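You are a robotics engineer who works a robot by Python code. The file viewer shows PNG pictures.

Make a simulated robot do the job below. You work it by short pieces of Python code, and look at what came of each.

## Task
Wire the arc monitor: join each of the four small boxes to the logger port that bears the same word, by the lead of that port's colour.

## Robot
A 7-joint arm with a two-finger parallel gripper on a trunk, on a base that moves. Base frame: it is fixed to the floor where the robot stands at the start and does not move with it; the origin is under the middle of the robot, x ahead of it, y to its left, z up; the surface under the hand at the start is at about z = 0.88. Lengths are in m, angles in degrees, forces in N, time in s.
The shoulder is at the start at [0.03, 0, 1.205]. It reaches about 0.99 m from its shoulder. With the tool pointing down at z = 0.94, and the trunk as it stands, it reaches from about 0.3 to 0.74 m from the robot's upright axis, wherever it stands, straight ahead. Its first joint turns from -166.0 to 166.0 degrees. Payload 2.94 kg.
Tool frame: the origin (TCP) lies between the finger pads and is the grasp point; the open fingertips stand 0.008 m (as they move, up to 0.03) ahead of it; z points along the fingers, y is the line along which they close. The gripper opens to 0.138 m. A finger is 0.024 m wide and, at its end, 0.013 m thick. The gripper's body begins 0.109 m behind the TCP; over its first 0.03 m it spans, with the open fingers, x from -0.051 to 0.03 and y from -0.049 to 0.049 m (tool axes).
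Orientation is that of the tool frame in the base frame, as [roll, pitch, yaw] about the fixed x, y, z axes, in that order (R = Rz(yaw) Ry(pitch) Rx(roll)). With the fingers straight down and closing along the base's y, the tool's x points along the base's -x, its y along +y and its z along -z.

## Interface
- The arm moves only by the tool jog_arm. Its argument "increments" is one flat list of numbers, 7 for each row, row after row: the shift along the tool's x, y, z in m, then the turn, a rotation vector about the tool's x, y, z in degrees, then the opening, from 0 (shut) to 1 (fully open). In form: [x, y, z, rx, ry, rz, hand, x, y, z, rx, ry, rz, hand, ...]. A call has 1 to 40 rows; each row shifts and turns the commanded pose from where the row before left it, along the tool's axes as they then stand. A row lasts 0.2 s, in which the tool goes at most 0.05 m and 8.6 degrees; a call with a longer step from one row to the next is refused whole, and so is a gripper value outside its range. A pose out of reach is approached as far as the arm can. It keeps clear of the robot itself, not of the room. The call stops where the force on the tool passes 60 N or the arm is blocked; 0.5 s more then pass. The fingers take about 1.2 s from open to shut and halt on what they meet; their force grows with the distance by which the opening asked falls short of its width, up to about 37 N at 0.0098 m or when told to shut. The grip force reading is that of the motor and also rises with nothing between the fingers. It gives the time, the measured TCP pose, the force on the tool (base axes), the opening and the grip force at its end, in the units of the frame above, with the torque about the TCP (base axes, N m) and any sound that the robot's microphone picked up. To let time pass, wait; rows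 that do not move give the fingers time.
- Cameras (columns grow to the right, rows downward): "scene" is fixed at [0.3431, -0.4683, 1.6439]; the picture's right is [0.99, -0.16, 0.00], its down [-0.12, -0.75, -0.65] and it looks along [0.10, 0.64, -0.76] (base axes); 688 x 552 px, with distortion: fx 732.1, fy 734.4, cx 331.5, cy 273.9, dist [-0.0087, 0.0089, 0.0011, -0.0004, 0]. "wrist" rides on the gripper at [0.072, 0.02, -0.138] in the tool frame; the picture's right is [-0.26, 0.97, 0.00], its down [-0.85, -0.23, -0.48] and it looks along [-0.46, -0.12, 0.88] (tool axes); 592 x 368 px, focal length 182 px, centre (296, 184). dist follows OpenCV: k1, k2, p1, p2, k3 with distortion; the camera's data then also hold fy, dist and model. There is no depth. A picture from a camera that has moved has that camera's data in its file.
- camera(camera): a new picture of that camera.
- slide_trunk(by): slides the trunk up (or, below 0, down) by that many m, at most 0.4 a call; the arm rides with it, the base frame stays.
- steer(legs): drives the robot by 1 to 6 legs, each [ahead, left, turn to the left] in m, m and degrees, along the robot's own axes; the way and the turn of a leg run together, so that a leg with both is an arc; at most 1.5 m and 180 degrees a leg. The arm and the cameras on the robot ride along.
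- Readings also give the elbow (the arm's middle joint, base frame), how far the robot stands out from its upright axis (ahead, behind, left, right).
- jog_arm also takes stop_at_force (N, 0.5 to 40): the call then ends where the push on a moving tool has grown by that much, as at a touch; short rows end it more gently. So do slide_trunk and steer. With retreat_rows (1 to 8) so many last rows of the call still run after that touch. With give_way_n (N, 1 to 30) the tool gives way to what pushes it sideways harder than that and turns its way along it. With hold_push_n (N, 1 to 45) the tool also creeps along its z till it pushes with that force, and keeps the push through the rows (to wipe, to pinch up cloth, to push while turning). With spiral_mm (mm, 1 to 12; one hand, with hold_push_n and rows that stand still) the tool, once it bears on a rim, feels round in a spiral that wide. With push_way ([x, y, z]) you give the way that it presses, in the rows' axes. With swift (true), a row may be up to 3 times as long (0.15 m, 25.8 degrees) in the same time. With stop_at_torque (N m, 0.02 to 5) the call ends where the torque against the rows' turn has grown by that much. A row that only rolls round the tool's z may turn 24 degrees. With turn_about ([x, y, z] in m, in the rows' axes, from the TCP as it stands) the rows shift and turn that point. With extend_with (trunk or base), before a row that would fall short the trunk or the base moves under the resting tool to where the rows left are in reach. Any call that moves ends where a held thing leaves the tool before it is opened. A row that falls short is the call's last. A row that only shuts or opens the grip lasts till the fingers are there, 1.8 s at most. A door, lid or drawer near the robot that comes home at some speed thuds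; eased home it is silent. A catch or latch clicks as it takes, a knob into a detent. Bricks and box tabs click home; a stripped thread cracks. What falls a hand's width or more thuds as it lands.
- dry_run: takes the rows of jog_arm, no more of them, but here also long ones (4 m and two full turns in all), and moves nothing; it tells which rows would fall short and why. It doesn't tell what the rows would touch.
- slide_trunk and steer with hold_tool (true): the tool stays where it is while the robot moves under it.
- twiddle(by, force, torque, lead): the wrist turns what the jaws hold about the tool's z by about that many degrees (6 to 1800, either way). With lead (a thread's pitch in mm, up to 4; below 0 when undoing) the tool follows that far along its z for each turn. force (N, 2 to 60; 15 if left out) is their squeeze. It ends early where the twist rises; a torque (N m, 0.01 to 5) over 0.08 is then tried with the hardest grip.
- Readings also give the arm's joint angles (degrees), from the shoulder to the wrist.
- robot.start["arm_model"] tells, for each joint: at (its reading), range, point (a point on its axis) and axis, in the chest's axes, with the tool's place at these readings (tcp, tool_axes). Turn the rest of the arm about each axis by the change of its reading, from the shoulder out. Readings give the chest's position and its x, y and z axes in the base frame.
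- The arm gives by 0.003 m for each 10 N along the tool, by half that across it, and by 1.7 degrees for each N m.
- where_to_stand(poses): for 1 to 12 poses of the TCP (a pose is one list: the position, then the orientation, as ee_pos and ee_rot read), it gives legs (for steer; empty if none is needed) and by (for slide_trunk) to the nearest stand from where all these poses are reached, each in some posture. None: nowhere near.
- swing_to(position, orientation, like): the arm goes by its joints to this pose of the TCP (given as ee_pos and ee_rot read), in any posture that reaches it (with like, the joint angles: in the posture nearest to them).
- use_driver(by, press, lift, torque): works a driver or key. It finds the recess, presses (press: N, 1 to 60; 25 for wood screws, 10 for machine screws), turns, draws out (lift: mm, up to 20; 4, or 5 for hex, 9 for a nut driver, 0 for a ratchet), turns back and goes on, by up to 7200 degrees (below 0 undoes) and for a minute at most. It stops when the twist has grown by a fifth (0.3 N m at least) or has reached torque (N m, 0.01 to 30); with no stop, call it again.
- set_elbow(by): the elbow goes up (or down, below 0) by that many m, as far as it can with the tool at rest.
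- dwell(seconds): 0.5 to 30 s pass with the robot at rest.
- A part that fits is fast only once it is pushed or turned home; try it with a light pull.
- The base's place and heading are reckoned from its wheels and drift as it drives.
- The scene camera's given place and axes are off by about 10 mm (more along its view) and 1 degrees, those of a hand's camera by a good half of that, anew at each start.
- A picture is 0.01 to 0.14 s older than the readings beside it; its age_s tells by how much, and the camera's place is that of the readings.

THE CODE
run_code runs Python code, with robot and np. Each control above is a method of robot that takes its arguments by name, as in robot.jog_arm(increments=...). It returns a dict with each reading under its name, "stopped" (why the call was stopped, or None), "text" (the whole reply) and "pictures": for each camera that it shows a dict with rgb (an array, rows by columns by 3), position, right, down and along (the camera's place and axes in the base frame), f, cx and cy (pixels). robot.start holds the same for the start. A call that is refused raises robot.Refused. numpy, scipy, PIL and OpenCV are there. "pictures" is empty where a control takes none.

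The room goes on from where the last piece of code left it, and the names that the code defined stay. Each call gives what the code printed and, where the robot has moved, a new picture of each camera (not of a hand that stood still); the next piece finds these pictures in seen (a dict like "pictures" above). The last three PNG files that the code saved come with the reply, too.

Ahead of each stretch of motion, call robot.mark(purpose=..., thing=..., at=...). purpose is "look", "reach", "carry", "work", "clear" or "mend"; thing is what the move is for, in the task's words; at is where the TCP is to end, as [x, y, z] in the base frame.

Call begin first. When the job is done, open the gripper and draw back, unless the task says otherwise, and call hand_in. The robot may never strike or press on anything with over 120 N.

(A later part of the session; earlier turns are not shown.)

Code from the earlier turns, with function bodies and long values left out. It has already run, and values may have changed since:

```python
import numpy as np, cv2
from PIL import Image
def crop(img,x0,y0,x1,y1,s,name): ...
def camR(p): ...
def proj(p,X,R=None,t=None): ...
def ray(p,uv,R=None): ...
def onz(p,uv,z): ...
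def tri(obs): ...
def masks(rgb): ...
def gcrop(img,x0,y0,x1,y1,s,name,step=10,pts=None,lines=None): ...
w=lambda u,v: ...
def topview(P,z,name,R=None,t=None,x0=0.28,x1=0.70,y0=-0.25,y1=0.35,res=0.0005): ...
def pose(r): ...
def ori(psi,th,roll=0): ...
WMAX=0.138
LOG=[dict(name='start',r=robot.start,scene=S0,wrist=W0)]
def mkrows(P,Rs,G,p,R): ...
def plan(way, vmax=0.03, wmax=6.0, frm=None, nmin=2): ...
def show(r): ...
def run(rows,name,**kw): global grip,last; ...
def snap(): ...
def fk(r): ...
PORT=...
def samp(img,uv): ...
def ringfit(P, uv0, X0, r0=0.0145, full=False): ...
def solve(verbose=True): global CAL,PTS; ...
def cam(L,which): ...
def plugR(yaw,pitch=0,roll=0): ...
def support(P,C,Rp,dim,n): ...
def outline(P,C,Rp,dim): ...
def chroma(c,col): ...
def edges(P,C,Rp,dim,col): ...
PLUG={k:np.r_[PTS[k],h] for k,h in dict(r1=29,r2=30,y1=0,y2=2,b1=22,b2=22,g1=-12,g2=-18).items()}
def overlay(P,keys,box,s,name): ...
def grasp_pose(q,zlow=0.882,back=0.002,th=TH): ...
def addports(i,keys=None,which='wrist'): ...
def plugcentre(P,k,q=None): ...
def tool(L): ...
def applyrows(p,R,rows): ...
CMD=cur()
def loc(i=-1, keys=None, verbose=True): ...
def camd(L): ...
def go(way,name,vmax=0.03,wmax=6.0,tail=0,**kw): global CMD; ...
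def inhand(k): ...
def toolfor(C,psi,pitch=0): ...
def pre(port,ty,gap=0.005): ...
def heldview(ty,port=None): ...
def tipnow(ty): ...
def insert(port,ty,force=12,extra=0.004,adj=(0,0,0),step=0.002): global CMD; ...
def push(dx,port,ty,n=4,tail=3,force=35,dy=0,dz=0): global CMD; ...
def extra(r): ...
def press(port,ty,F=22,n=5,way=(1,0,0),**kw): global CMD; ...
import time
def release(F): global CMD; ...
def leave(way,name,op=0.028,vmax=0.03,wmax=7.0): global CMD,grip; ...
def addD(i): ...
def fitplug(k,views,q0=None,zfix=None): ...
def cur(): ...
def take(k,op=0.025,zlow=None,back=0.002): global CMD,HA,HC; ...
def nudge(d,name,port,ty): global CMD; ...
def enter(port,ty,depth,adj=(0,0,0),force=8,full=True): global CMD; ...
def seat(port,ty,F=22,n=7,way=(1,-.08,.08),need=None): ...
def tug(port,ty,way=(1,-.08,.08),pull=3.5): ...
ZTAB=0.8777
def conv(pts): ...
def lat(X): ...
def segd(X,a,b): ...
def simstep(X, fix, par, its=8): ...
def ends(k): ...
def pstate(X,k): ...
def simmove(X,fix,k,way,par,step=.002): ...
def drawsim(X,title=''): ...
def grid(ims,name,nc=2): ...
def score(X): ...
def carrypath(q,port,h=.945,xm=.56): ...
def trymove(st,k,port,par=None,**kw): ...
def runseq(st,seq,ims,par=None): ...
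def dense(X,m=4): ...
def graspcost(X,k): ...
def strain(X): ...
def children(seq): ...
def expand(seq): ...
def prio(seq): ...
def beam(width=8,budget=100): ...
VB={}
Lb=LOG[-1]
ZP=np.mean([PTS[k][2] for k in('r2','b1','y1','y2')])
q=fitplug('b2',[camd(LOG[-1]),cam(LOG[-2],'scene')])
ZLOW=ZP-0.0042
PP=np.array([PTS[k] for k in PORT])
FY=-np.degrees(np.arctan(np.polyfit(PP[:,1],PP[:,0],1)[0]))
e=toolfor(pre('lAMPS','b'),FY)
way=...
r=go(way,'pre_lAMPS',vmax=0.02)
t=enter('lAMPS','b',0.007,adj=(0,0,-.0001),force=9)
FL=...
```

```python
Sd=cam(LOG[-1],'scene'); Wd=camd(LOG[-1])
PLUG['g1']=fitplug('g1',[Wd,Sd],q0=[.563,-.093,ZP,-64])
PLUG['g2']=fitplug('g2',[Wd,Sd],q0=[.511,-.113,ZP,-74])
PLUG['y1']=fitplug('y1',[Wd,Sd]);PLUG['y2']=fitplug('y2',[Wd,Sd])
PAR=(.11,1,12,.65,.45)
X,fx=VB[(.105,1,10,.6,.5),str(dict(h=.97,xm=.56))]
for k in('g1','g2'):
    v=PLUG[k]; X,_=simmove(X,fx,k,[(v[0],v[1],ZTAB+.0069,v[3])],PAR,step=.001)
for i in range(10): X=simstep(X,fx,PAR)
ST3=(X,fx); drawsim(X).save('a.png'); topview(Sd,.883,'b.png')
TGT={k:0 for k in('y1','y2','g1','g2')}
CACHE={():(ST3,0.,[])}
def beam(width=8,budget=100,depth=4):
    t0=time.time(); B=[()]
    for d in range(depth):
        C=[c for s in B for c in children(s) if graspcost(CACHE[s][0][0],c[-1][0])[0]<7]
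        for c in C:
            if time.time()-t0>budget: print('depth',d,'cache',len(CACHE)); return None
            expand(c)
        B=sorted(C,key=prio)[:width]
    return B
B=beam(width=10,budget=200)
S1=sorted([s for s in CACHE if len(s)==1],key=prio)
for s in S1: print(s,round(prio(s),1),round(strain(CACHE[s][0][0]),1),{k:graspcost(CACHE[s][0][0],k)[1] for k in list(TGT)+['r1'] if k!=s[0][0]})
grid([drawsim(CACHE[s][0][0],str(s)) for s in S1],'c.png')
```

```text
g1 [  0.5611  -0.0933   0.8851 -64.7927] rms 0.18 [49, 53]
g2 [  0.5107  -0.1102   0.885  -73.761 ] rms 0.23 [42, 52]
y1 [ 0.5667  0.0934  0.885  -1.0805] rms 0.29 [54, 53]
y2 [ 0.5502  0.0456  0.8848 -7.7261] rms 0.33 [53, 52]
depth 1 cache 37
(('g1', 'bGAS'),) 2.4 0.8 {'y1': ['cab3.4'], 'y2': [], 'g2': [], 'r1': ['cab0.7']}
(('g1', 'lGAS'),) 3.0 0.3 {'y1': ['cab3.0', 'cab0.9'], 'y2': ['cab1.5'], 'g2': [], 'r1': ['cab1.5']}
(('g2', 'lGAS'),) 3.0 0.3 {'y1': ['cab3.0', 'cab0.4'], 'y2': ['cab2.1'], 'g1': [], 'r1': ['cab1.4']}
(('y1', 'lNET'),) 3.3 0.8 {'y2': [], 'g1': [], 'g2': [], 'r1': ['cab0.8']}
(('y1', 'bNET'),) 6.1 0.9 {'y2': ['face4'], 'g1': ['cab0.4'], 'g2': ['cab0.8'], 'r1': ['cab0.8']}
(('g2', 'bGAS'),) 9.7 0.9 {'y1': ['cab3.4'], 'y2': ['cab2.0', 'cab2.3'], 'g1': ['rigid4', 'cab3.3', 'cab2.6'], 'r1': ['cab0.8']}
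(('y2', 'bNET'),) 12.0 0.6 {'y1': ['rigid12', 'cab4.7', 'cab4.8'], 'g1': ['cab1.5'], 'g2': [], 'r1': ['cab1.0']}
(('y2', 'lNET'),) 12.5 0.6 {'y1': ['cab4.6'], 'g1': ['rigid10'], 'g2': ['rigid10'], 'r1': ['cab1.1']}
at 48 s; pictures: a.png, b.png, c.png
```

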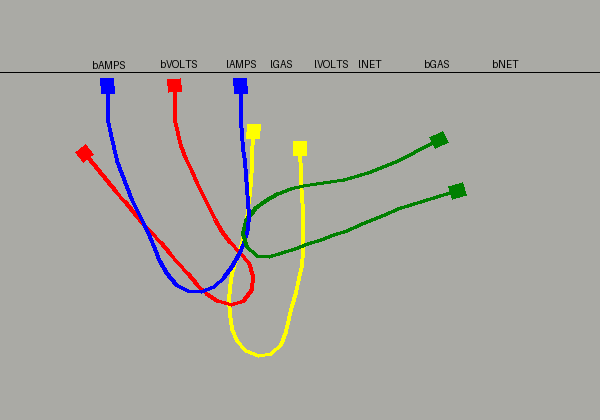

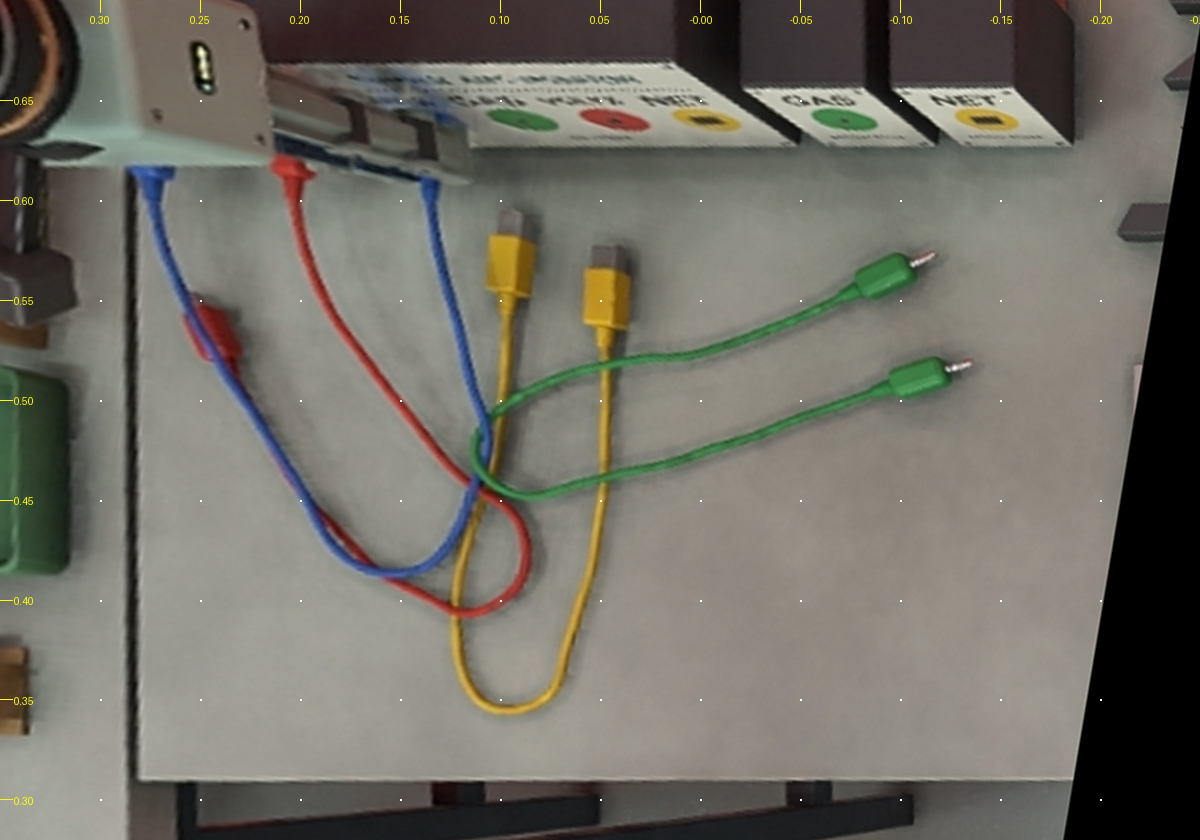

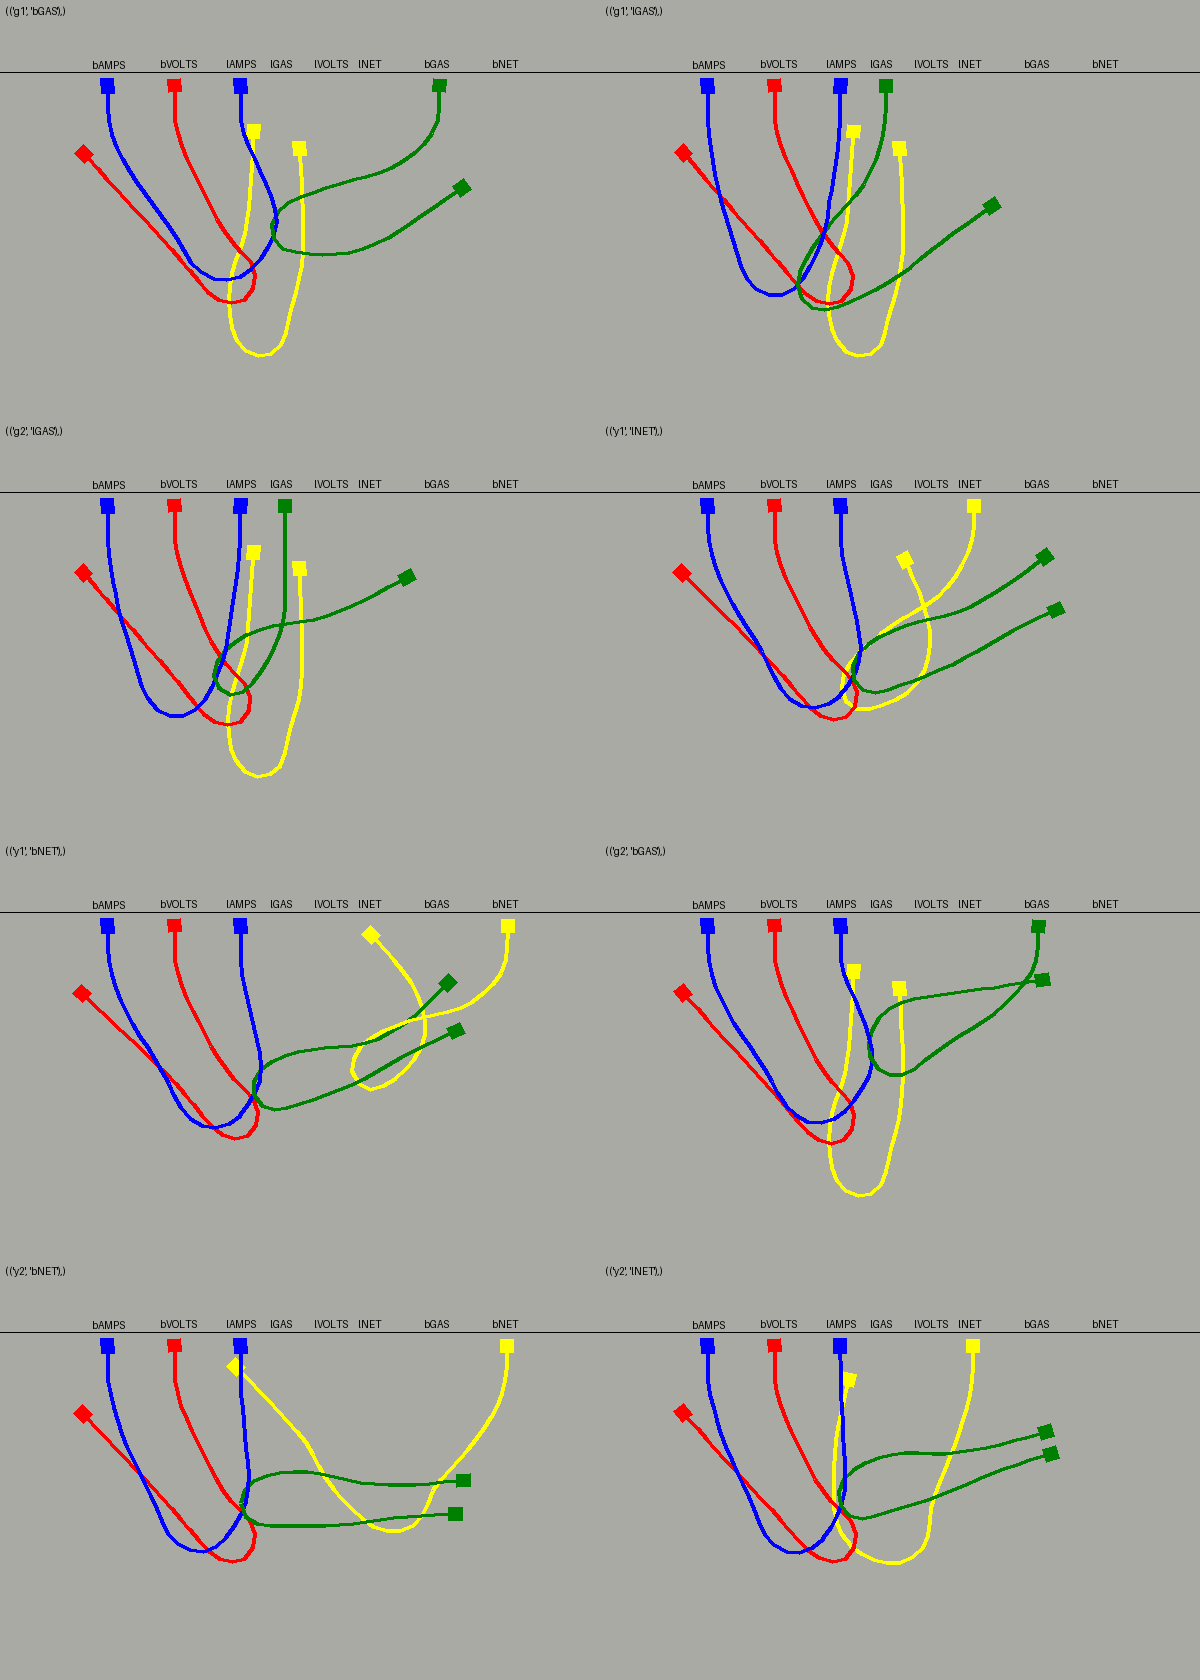

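```python
B=beam(width=10,budget=260)
if B:
    for s in B: print(' '.join(a+'>'+b for a,b in s),round(CACHE[s][1],1),round(strain(CACHE[s][0][0]),1),CACHE[s][2],graspcost(CACHE[s][0][0],'r1')[1])
    for j,nm in enumerate(('a.png','b.png','c.png')):
        s=B[j]; grid([drawsim(CACHE[s[:i+1]][0][0],' '.join(s[i])) for i in range(4)],nm)
```

```text
y1>lNET g1>lGAS y2>bNET g2>bGAS 2.7 2.5 [['cab2.7'], [], ['cab0.1'], []] ['cab0.6']
y1>bNET g1>lGAS y2>lNET g2>bGAS 3.0 2.4 [['cab2.7'], ['cab0.4'], [], []] ['cab0.3']
g1>bGAS y1>bNET y2>lNET g2>lGAS 4.3 1.8 [[], ['cab3.4'], [], ['cab0.9']] ['cab0.6']
y1>lNET g1>lGAS g2>bGAS y2>bNET 3.5 2.9 [['cab2.7'], [], [], ['cab0.9']] ['cab0.4']
y1>lNET g1>bGAS y2>bNET g2>lGAS 2.8 4.1 [['cab2.7'], [], [], ['cab0.1']] ['cab0.4']
g1>lGAS g2>bGAS y1>bNET y2>lNET 4.1 2.5 [[], [], ['cab3.1', 'cab1.0'], []] []
y1>lNET g2>lGAS g1>bGAS y2>bNET 3.3 4.0 [['cab2.7'], [], [], ['cab0.6']] ['cab0.1']
g1>bGAS y1>lNET g2>lGAS y2>bNET 3.4 4.0 [[], ['cab3.4'], [], []] ['cab0.2']
y1>lNET g1>bGAS g2>lGAS y2>bNET 3.2 4.4 [['cab2.7'], [], [], ['cab0.5']] ['cab0.8']
g2>lGAS y1>lNET g1>bGAS y2>bNET 3.6 4.0 [[], ['cab3.0', 'cab0.4'], [], ['cab0.2']] ['cab0.0']
at 48 s; pictures: a.png, b.png, c.png
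```

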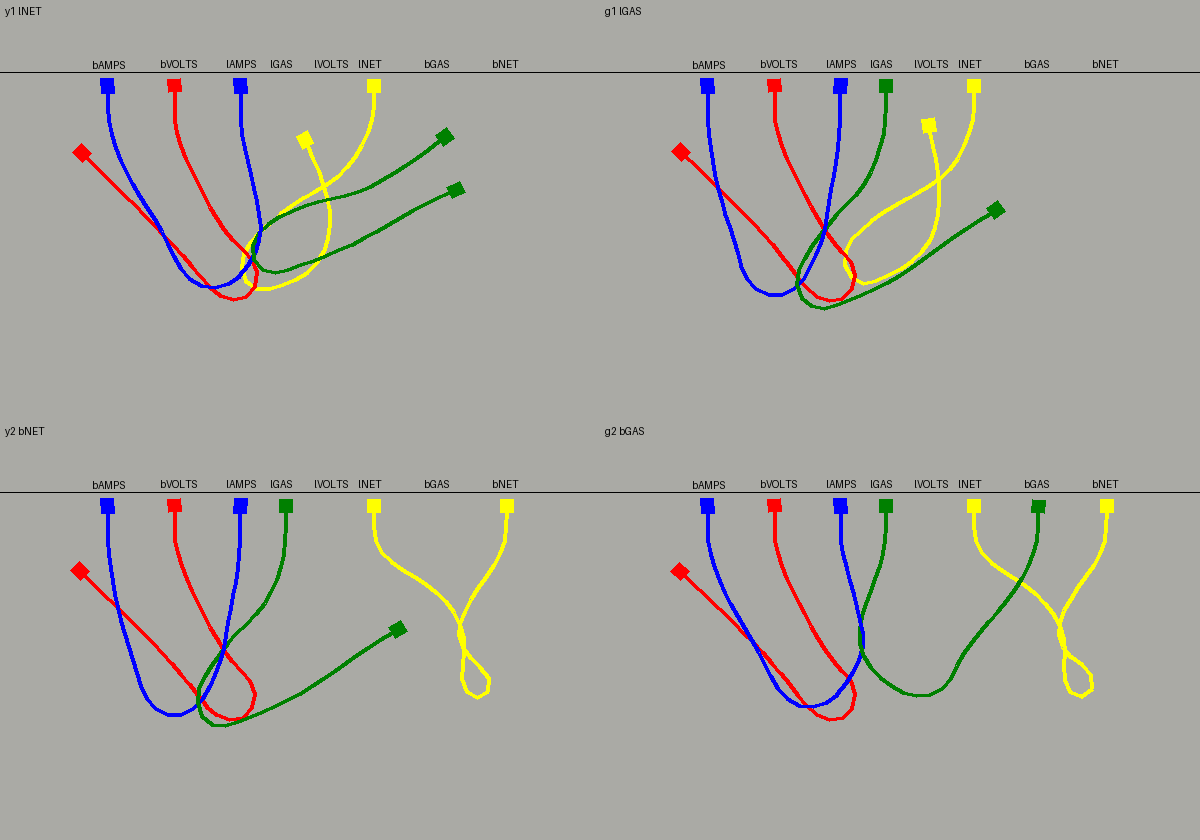

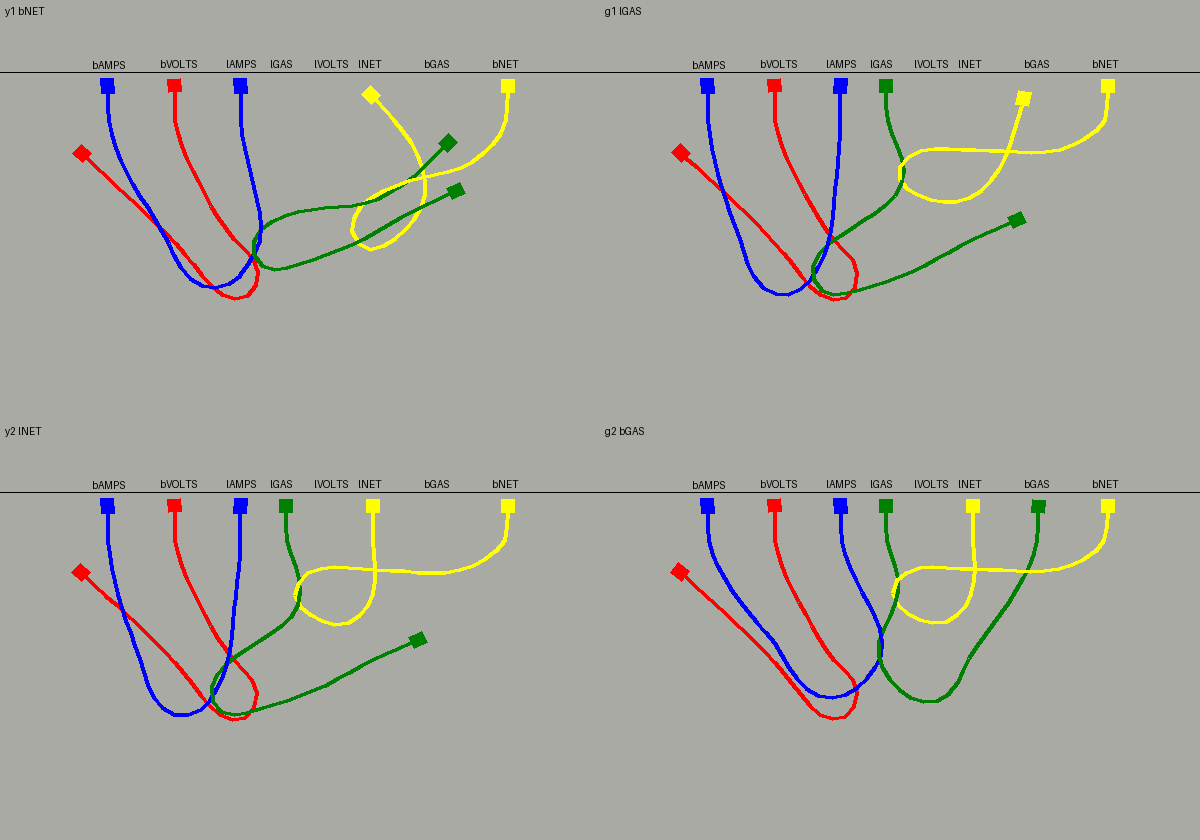

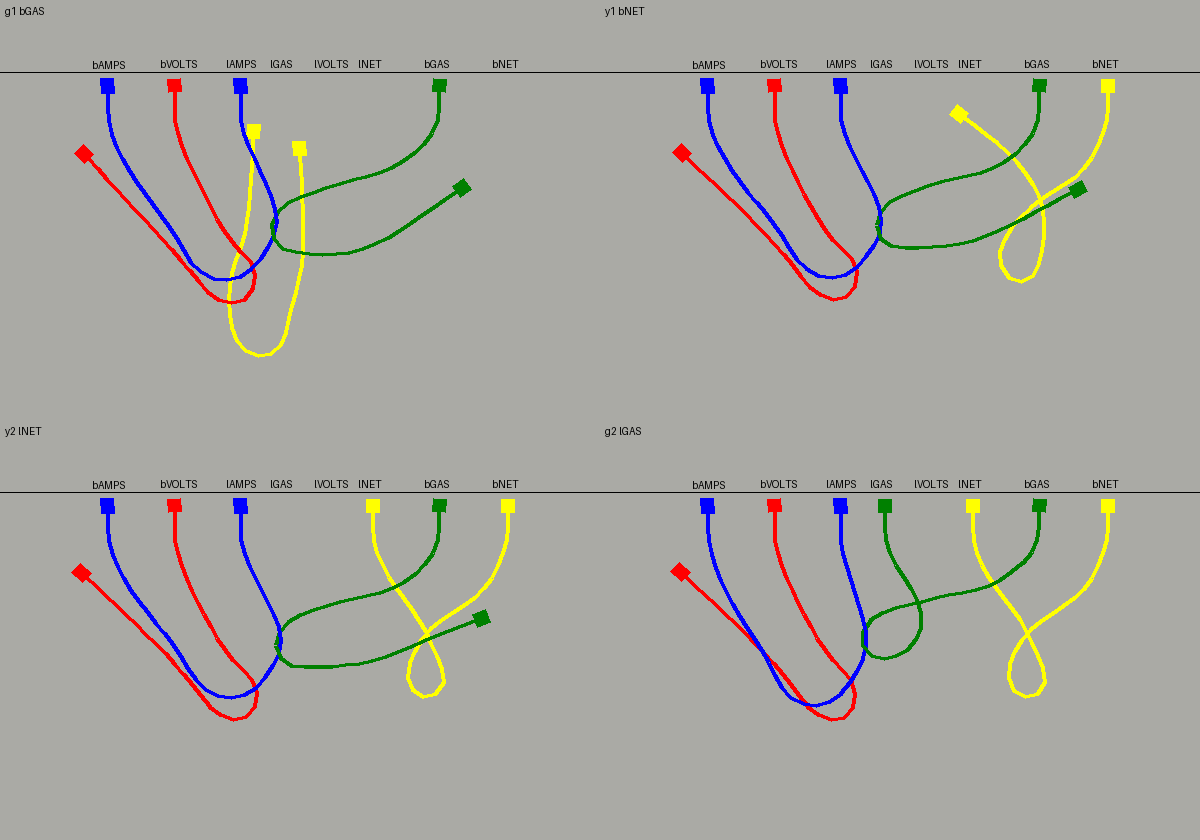

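```python
release(FL)
PLUG['y1']=np.array([0.5666,0.0934,ZP,-5.2])
THY=18
gp,gR=grasp_pose(PLUG['y1'],zlow=ZLOW,back=.0035,th=THY); g=0.025/WMAX
p,R=CMD; A=gp+[0,-.021,.0175]
way=[(p+[-.022,-.018,.026],ori(-2,13),g),(A+[.003,-.001,.025],gR,g),(A,gR,g)]
print(gp,A,robot.dry_run(increments=plan(way,frm=CMD))['text'])
robot.mark(purpose='reach',thing='yellow lead, first plug',at=gp.tolist())
r=leave(way,'pre_y1',op=0.025,vmax=0.016)
L=LOG[-1]
overlay(camd(L),['y1'],(240,90,380,250),7,'a.png'); overlay(cam(L,'scene'),['y1'],(370,250,470,350),9,'b.png')
```

```text
[0.55388205 0.09455742 0.91303822] [0.55388205 0.07355742 0.93053822] every row is in reach
{'t': 51.1, 'stopped': None, 'ee_pos': [0.5549, 0.0719, 0.9311], 'ee_rot': [-180.0, 17.7, 174.8], 'contact_force': [0.2, -0.1, 0.0], 'torque': [0.03, -0.01, -0.03], 'gripper_width': 0.0248, 'finger_force': 0.1, 'joint angles': [-6.7, 36.6, 4.2, 112.9, -27.7, 15.0, 40.6], 'chest position': [0.0001, 0.0003, 1.2046]}
loc ['lGAS', 'bGAS', 'bNET'] [ 0.04  0.03 -0.01] [-0.3  0.1 -1. ] res [-0.3 -0.6  0.  -0.3  0.1 -0.2]
[]
rows 11 at [0.5541 0.0721 0.9297] err mm [ 0.2 -1.5 -0.8] deg [0.08 0.3  0.09]
at 51 s; pictures: scene, wrist, a.png, b.png
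```

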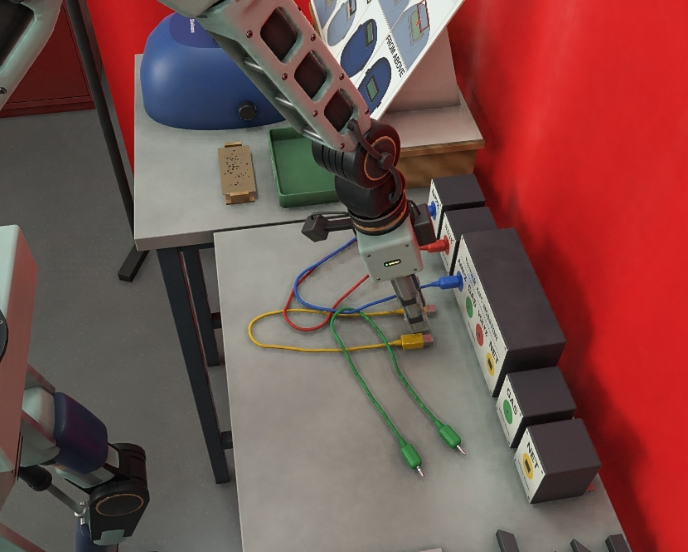

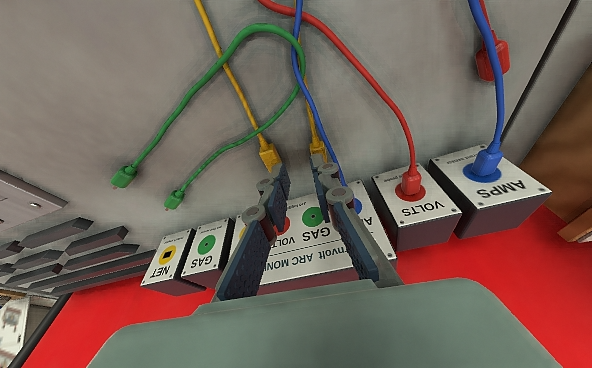

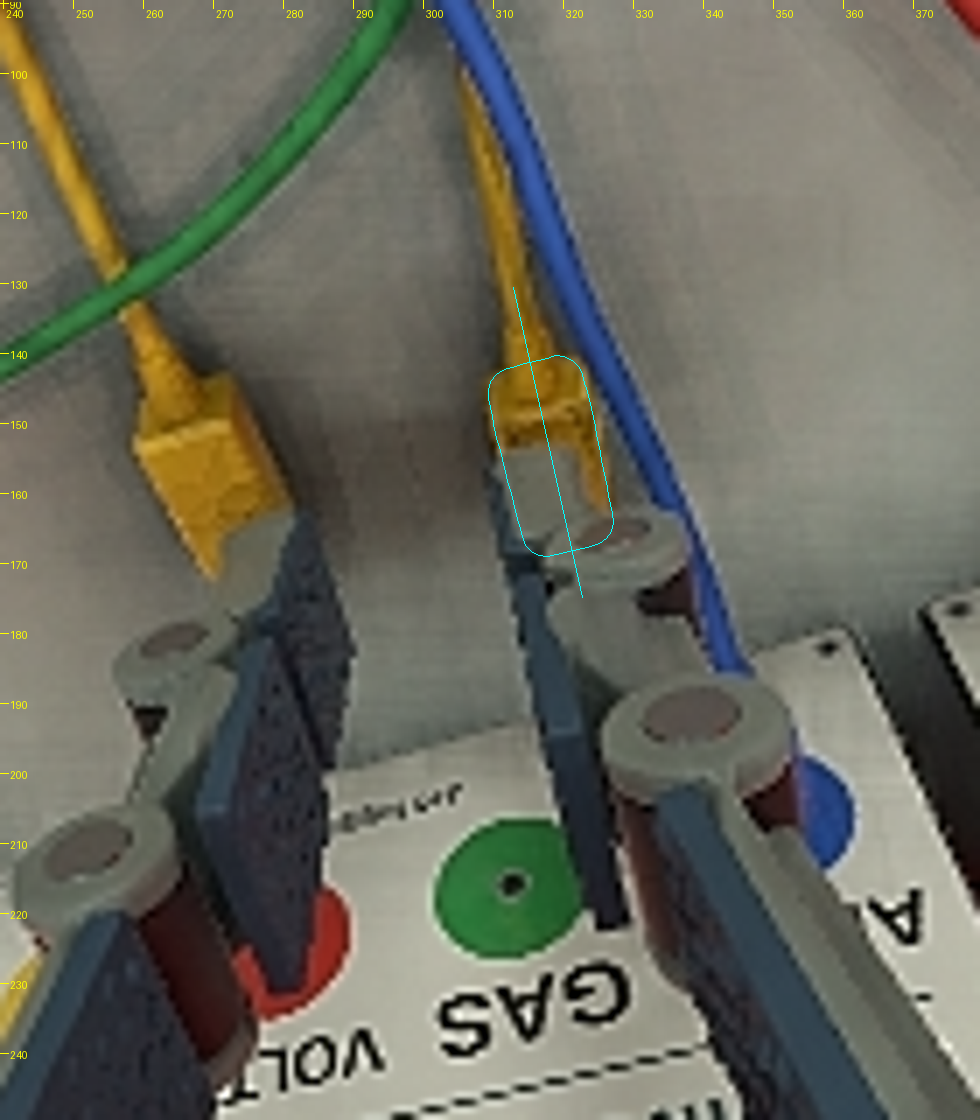

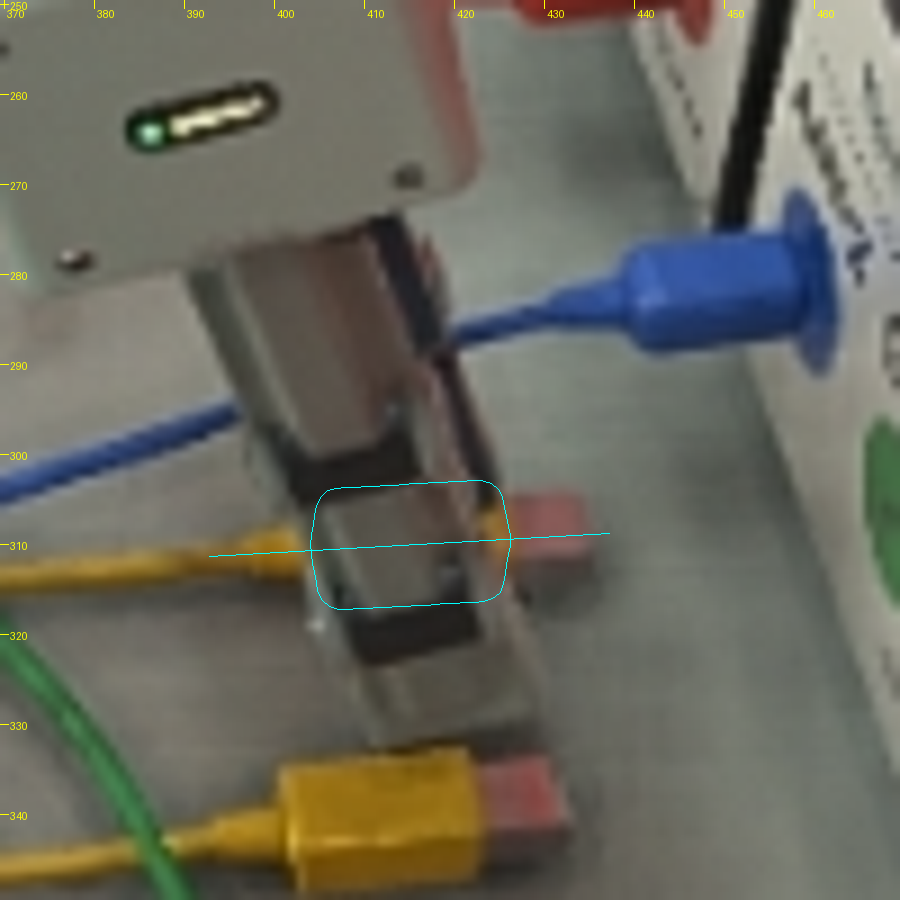

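```python
CMD=cur(); p=CMD[0]
way=[(np.r_[gp[0],gp[1]-.002,p[2]],gR,g),(gp+[0,0,.010],gR,g),(gp,gR,g)]
r=go(way,'down_y1',vmax=0.006,stop_at_force=6); extra(r)
L=LOG[-1]
overlay(camd(L),['y1'],(240,90,380,250),7,'a.png'); overlay(cam(L,'scene'),['y1'],(370,250,470,350),9,'b.png')
```

```text
{'t': 53.4, 'stopped': None, 'ee_pos': [0.5532, 0.0956, 0.9147], 'ee_rot': [179.7, 18.3, 174.4], 'contact_force': [0.2, -1.0, 1.3], 'torque': [-0.01, -0.03, -0.06], 'gripper_width': 0.0248, 'finger_force': 0.1, 'joint angles': [-13.2, 38.9, 0.1, 112.5, -27.9, 12.7, 45.3], 'chest position': [-0.0001, 0.0002, 1.2046]}
loc ['lGAS', 'bGAS', 'bNET'] [ 0.03  0.02 -0.02] [-0.4  0.2 -1. ] res [ 0.2 -0.6 -0.1 -0.1 -0.1 -0.2]
rows 9 at [0.5524 0.0962 0.9131] err mm [-1.4  1.6  0.1] deg [ 0.07 -0.23 -0.41]
[]
at 54 s; pictures: scene, wrist, a.png, b.png
```

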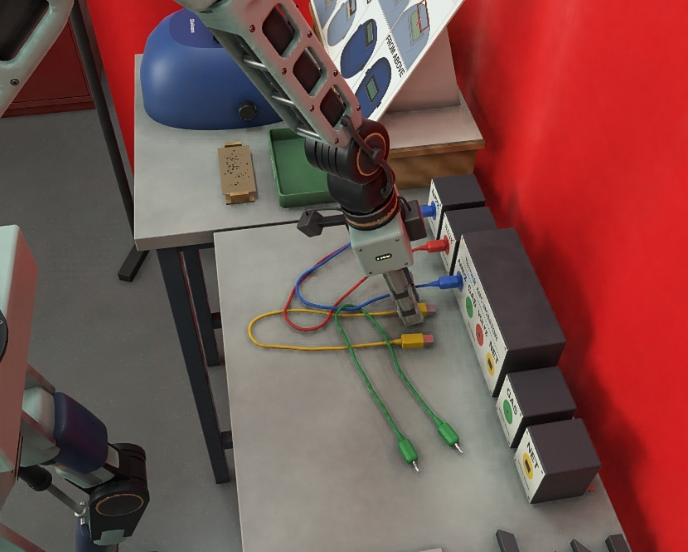

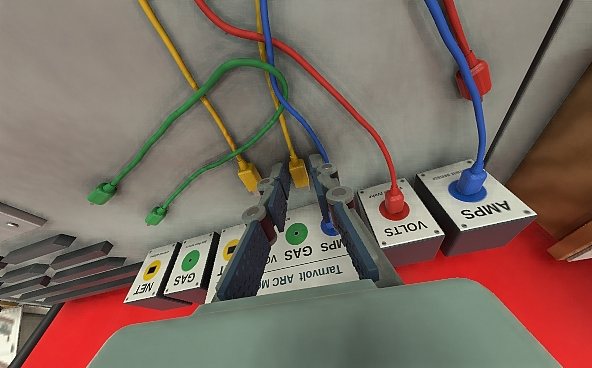

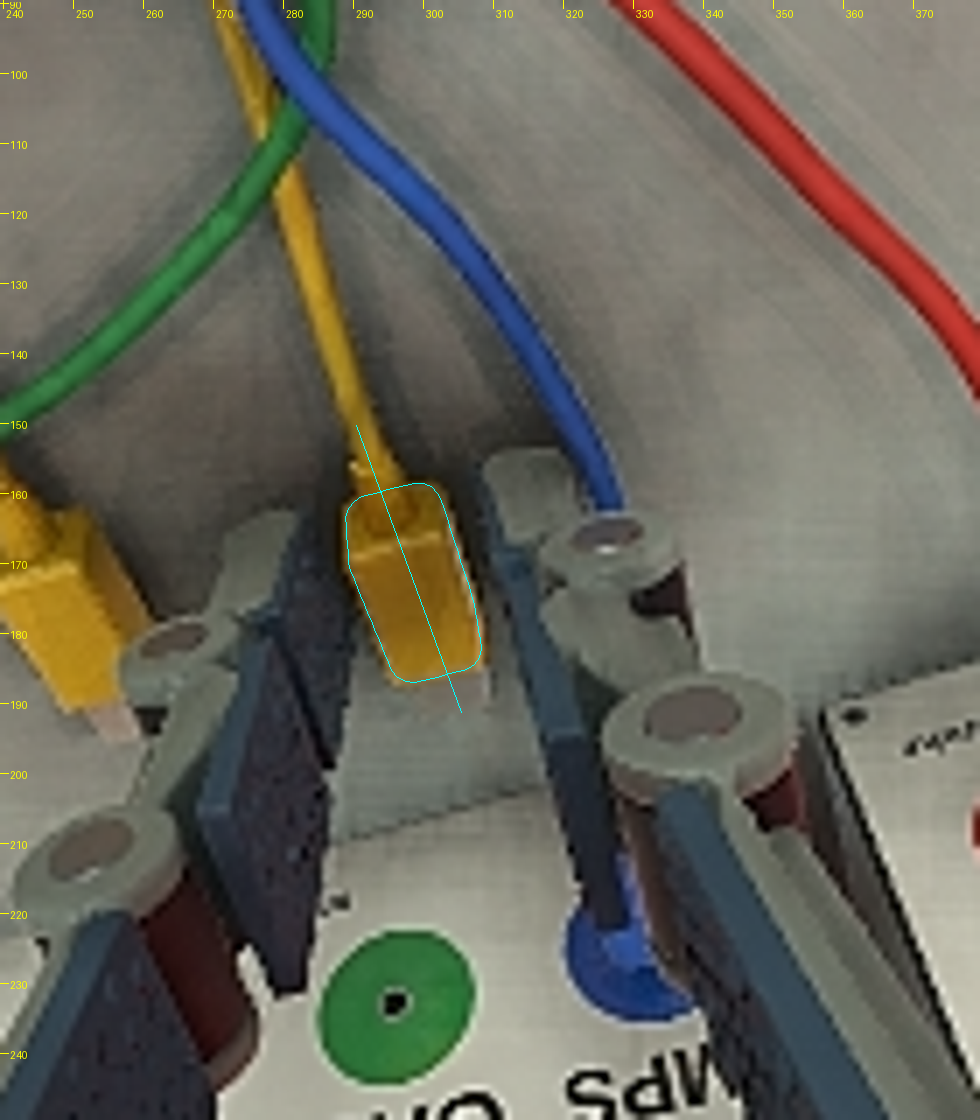

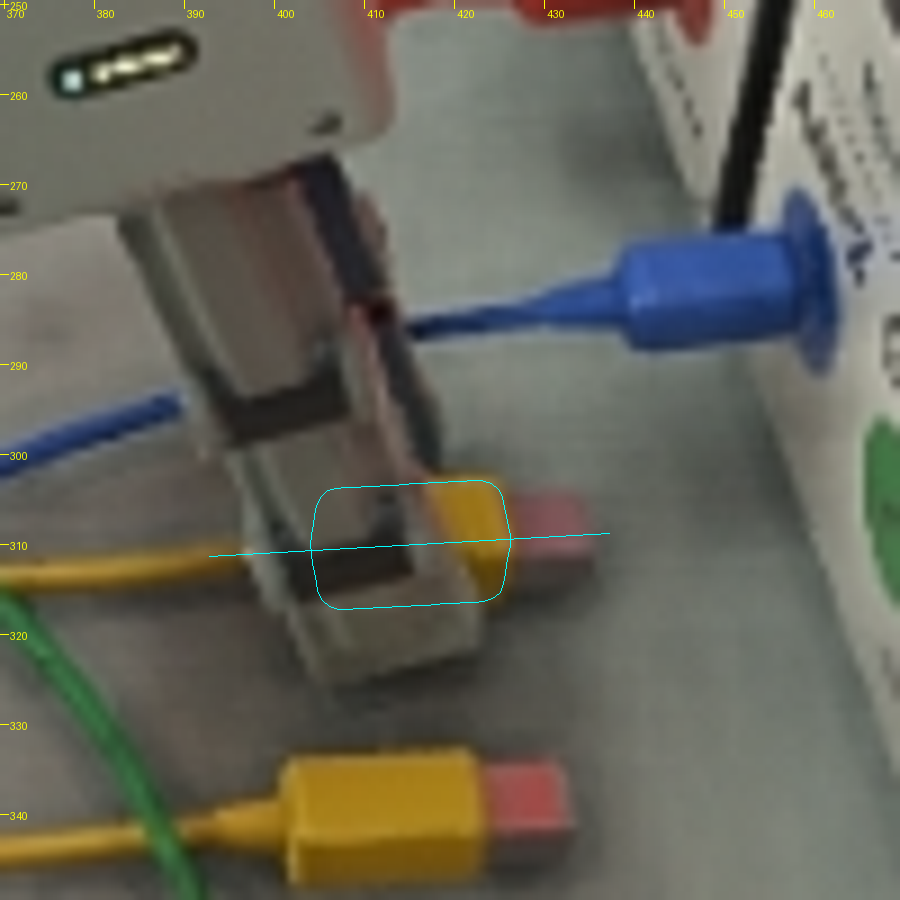

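```python
IY=len(LOG)-1
robot.mark(purpose='reach',thing='yellow lead, first plug',at=cur()[0].tolist())
r=run([0.,0,0,0,0,0,0.0],'grip_y1'); snap(); loc(); extra(r)
def faceview(P,y0=-0.2,y1=0.29,z0=0.872,z1=0.975,res=0.00035,x=0.6279):
    ys=np.arange(y1,y0,-res); zs=np.arange(z1,z0,-res); Z,Y=np.meshgrid(zs,ys,indexing='ij')
    uv=proj(P,np.c_[np.full(Y.size,x),Y.ravel(),Z.ravel()]).reshape(Y.shape+(2,)).astype(np.float32)
    return cv2.remap(P['rgb'],uv[...,0],uv[...,1],cv2.INTER_CUBIC)
def vw(i):
    L=LOG[i]
    if i in CAL['dv']: L['dv']=CAL['dv'][i]
    return camd(L)
Image.fromarray(np.concatenate([faceview(vw(i)) for i in(1,11,5,IY)])).save('c.png')
HC,HA=inhand('y1'); heldview('y')
print([(i,L['name']) for i,L in enumerate(LOG)])
```

```text
{'t': 54.3, 'stopped': None, 'ee_pos': [0.5537, 0.0955, 0.9146], 'ee_rot': [180.0, 18.2, 174.4], 'contact_force': [-0.5, -0.2, 0.7], 'torque': [-0.03, 0.0, 0.01], 'gripper_width': 0.015, 'finger_force': 36.8, 'joint angles': [-13.1, 39.0, 0.2, 112.4, -27.8, 12.7, 45.2], 'chest position': [0.0, 0.0003, 1.2046]}
loc ['lGAS', 'lNET', 'bGAS', 'bNET'] [0.05 0.03 0.01] [-0.1  0.1 -1.1] res [-0.3 -0.4 -0.1  0.1  0.2 -0.2  0.1 -0.2]
['mean force: [-0.38, -0.63, 0.56]']
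in hand [-0.0043 -0.0013  0.0306]
held [ 0.5667  0.0947  0.885  -5.6109  0.    ] tip [0.5921 0.0922 0.885 ] None
[(0, 'start'), (1, 'hov_r2'), (2, 'pre_r2'), (3, 'down_r2'), (4, 'grip_r2'), (5, 'pre_bVOLTS'), (6, 'ins_bVOLTS'), (7, 'push_bVOLTS'), (8, 'press_bVOLTS'), (9, 'press_bVOLTS'), (10, 'push_bVOLTS'), (11, 'pre_b1'), (12, 'grip_b1'), (13, 'pre_bAMPS'), (14, 'al_bAMPS'), (15, 'ins_bAMPS'), (16, 'press_bAMPS'), (17, 'press_bAMPS'), (18, 'push_bAMPS'), (19, 'pre_b2'), (20, 'grip_b2'), (21, 'pre_lAMPS'), (22, 'ins_lAMPS'), (23, 'press_lAMPS'), (24, 'press_lAMPS'), (25, 'push_lAMPS'), (26, 'pre_y1'), (27, 'down_y1'), (28, 'grip_y1')]
at 54 s; pictures: scene, wrist, c.png, a.png, b.png
```

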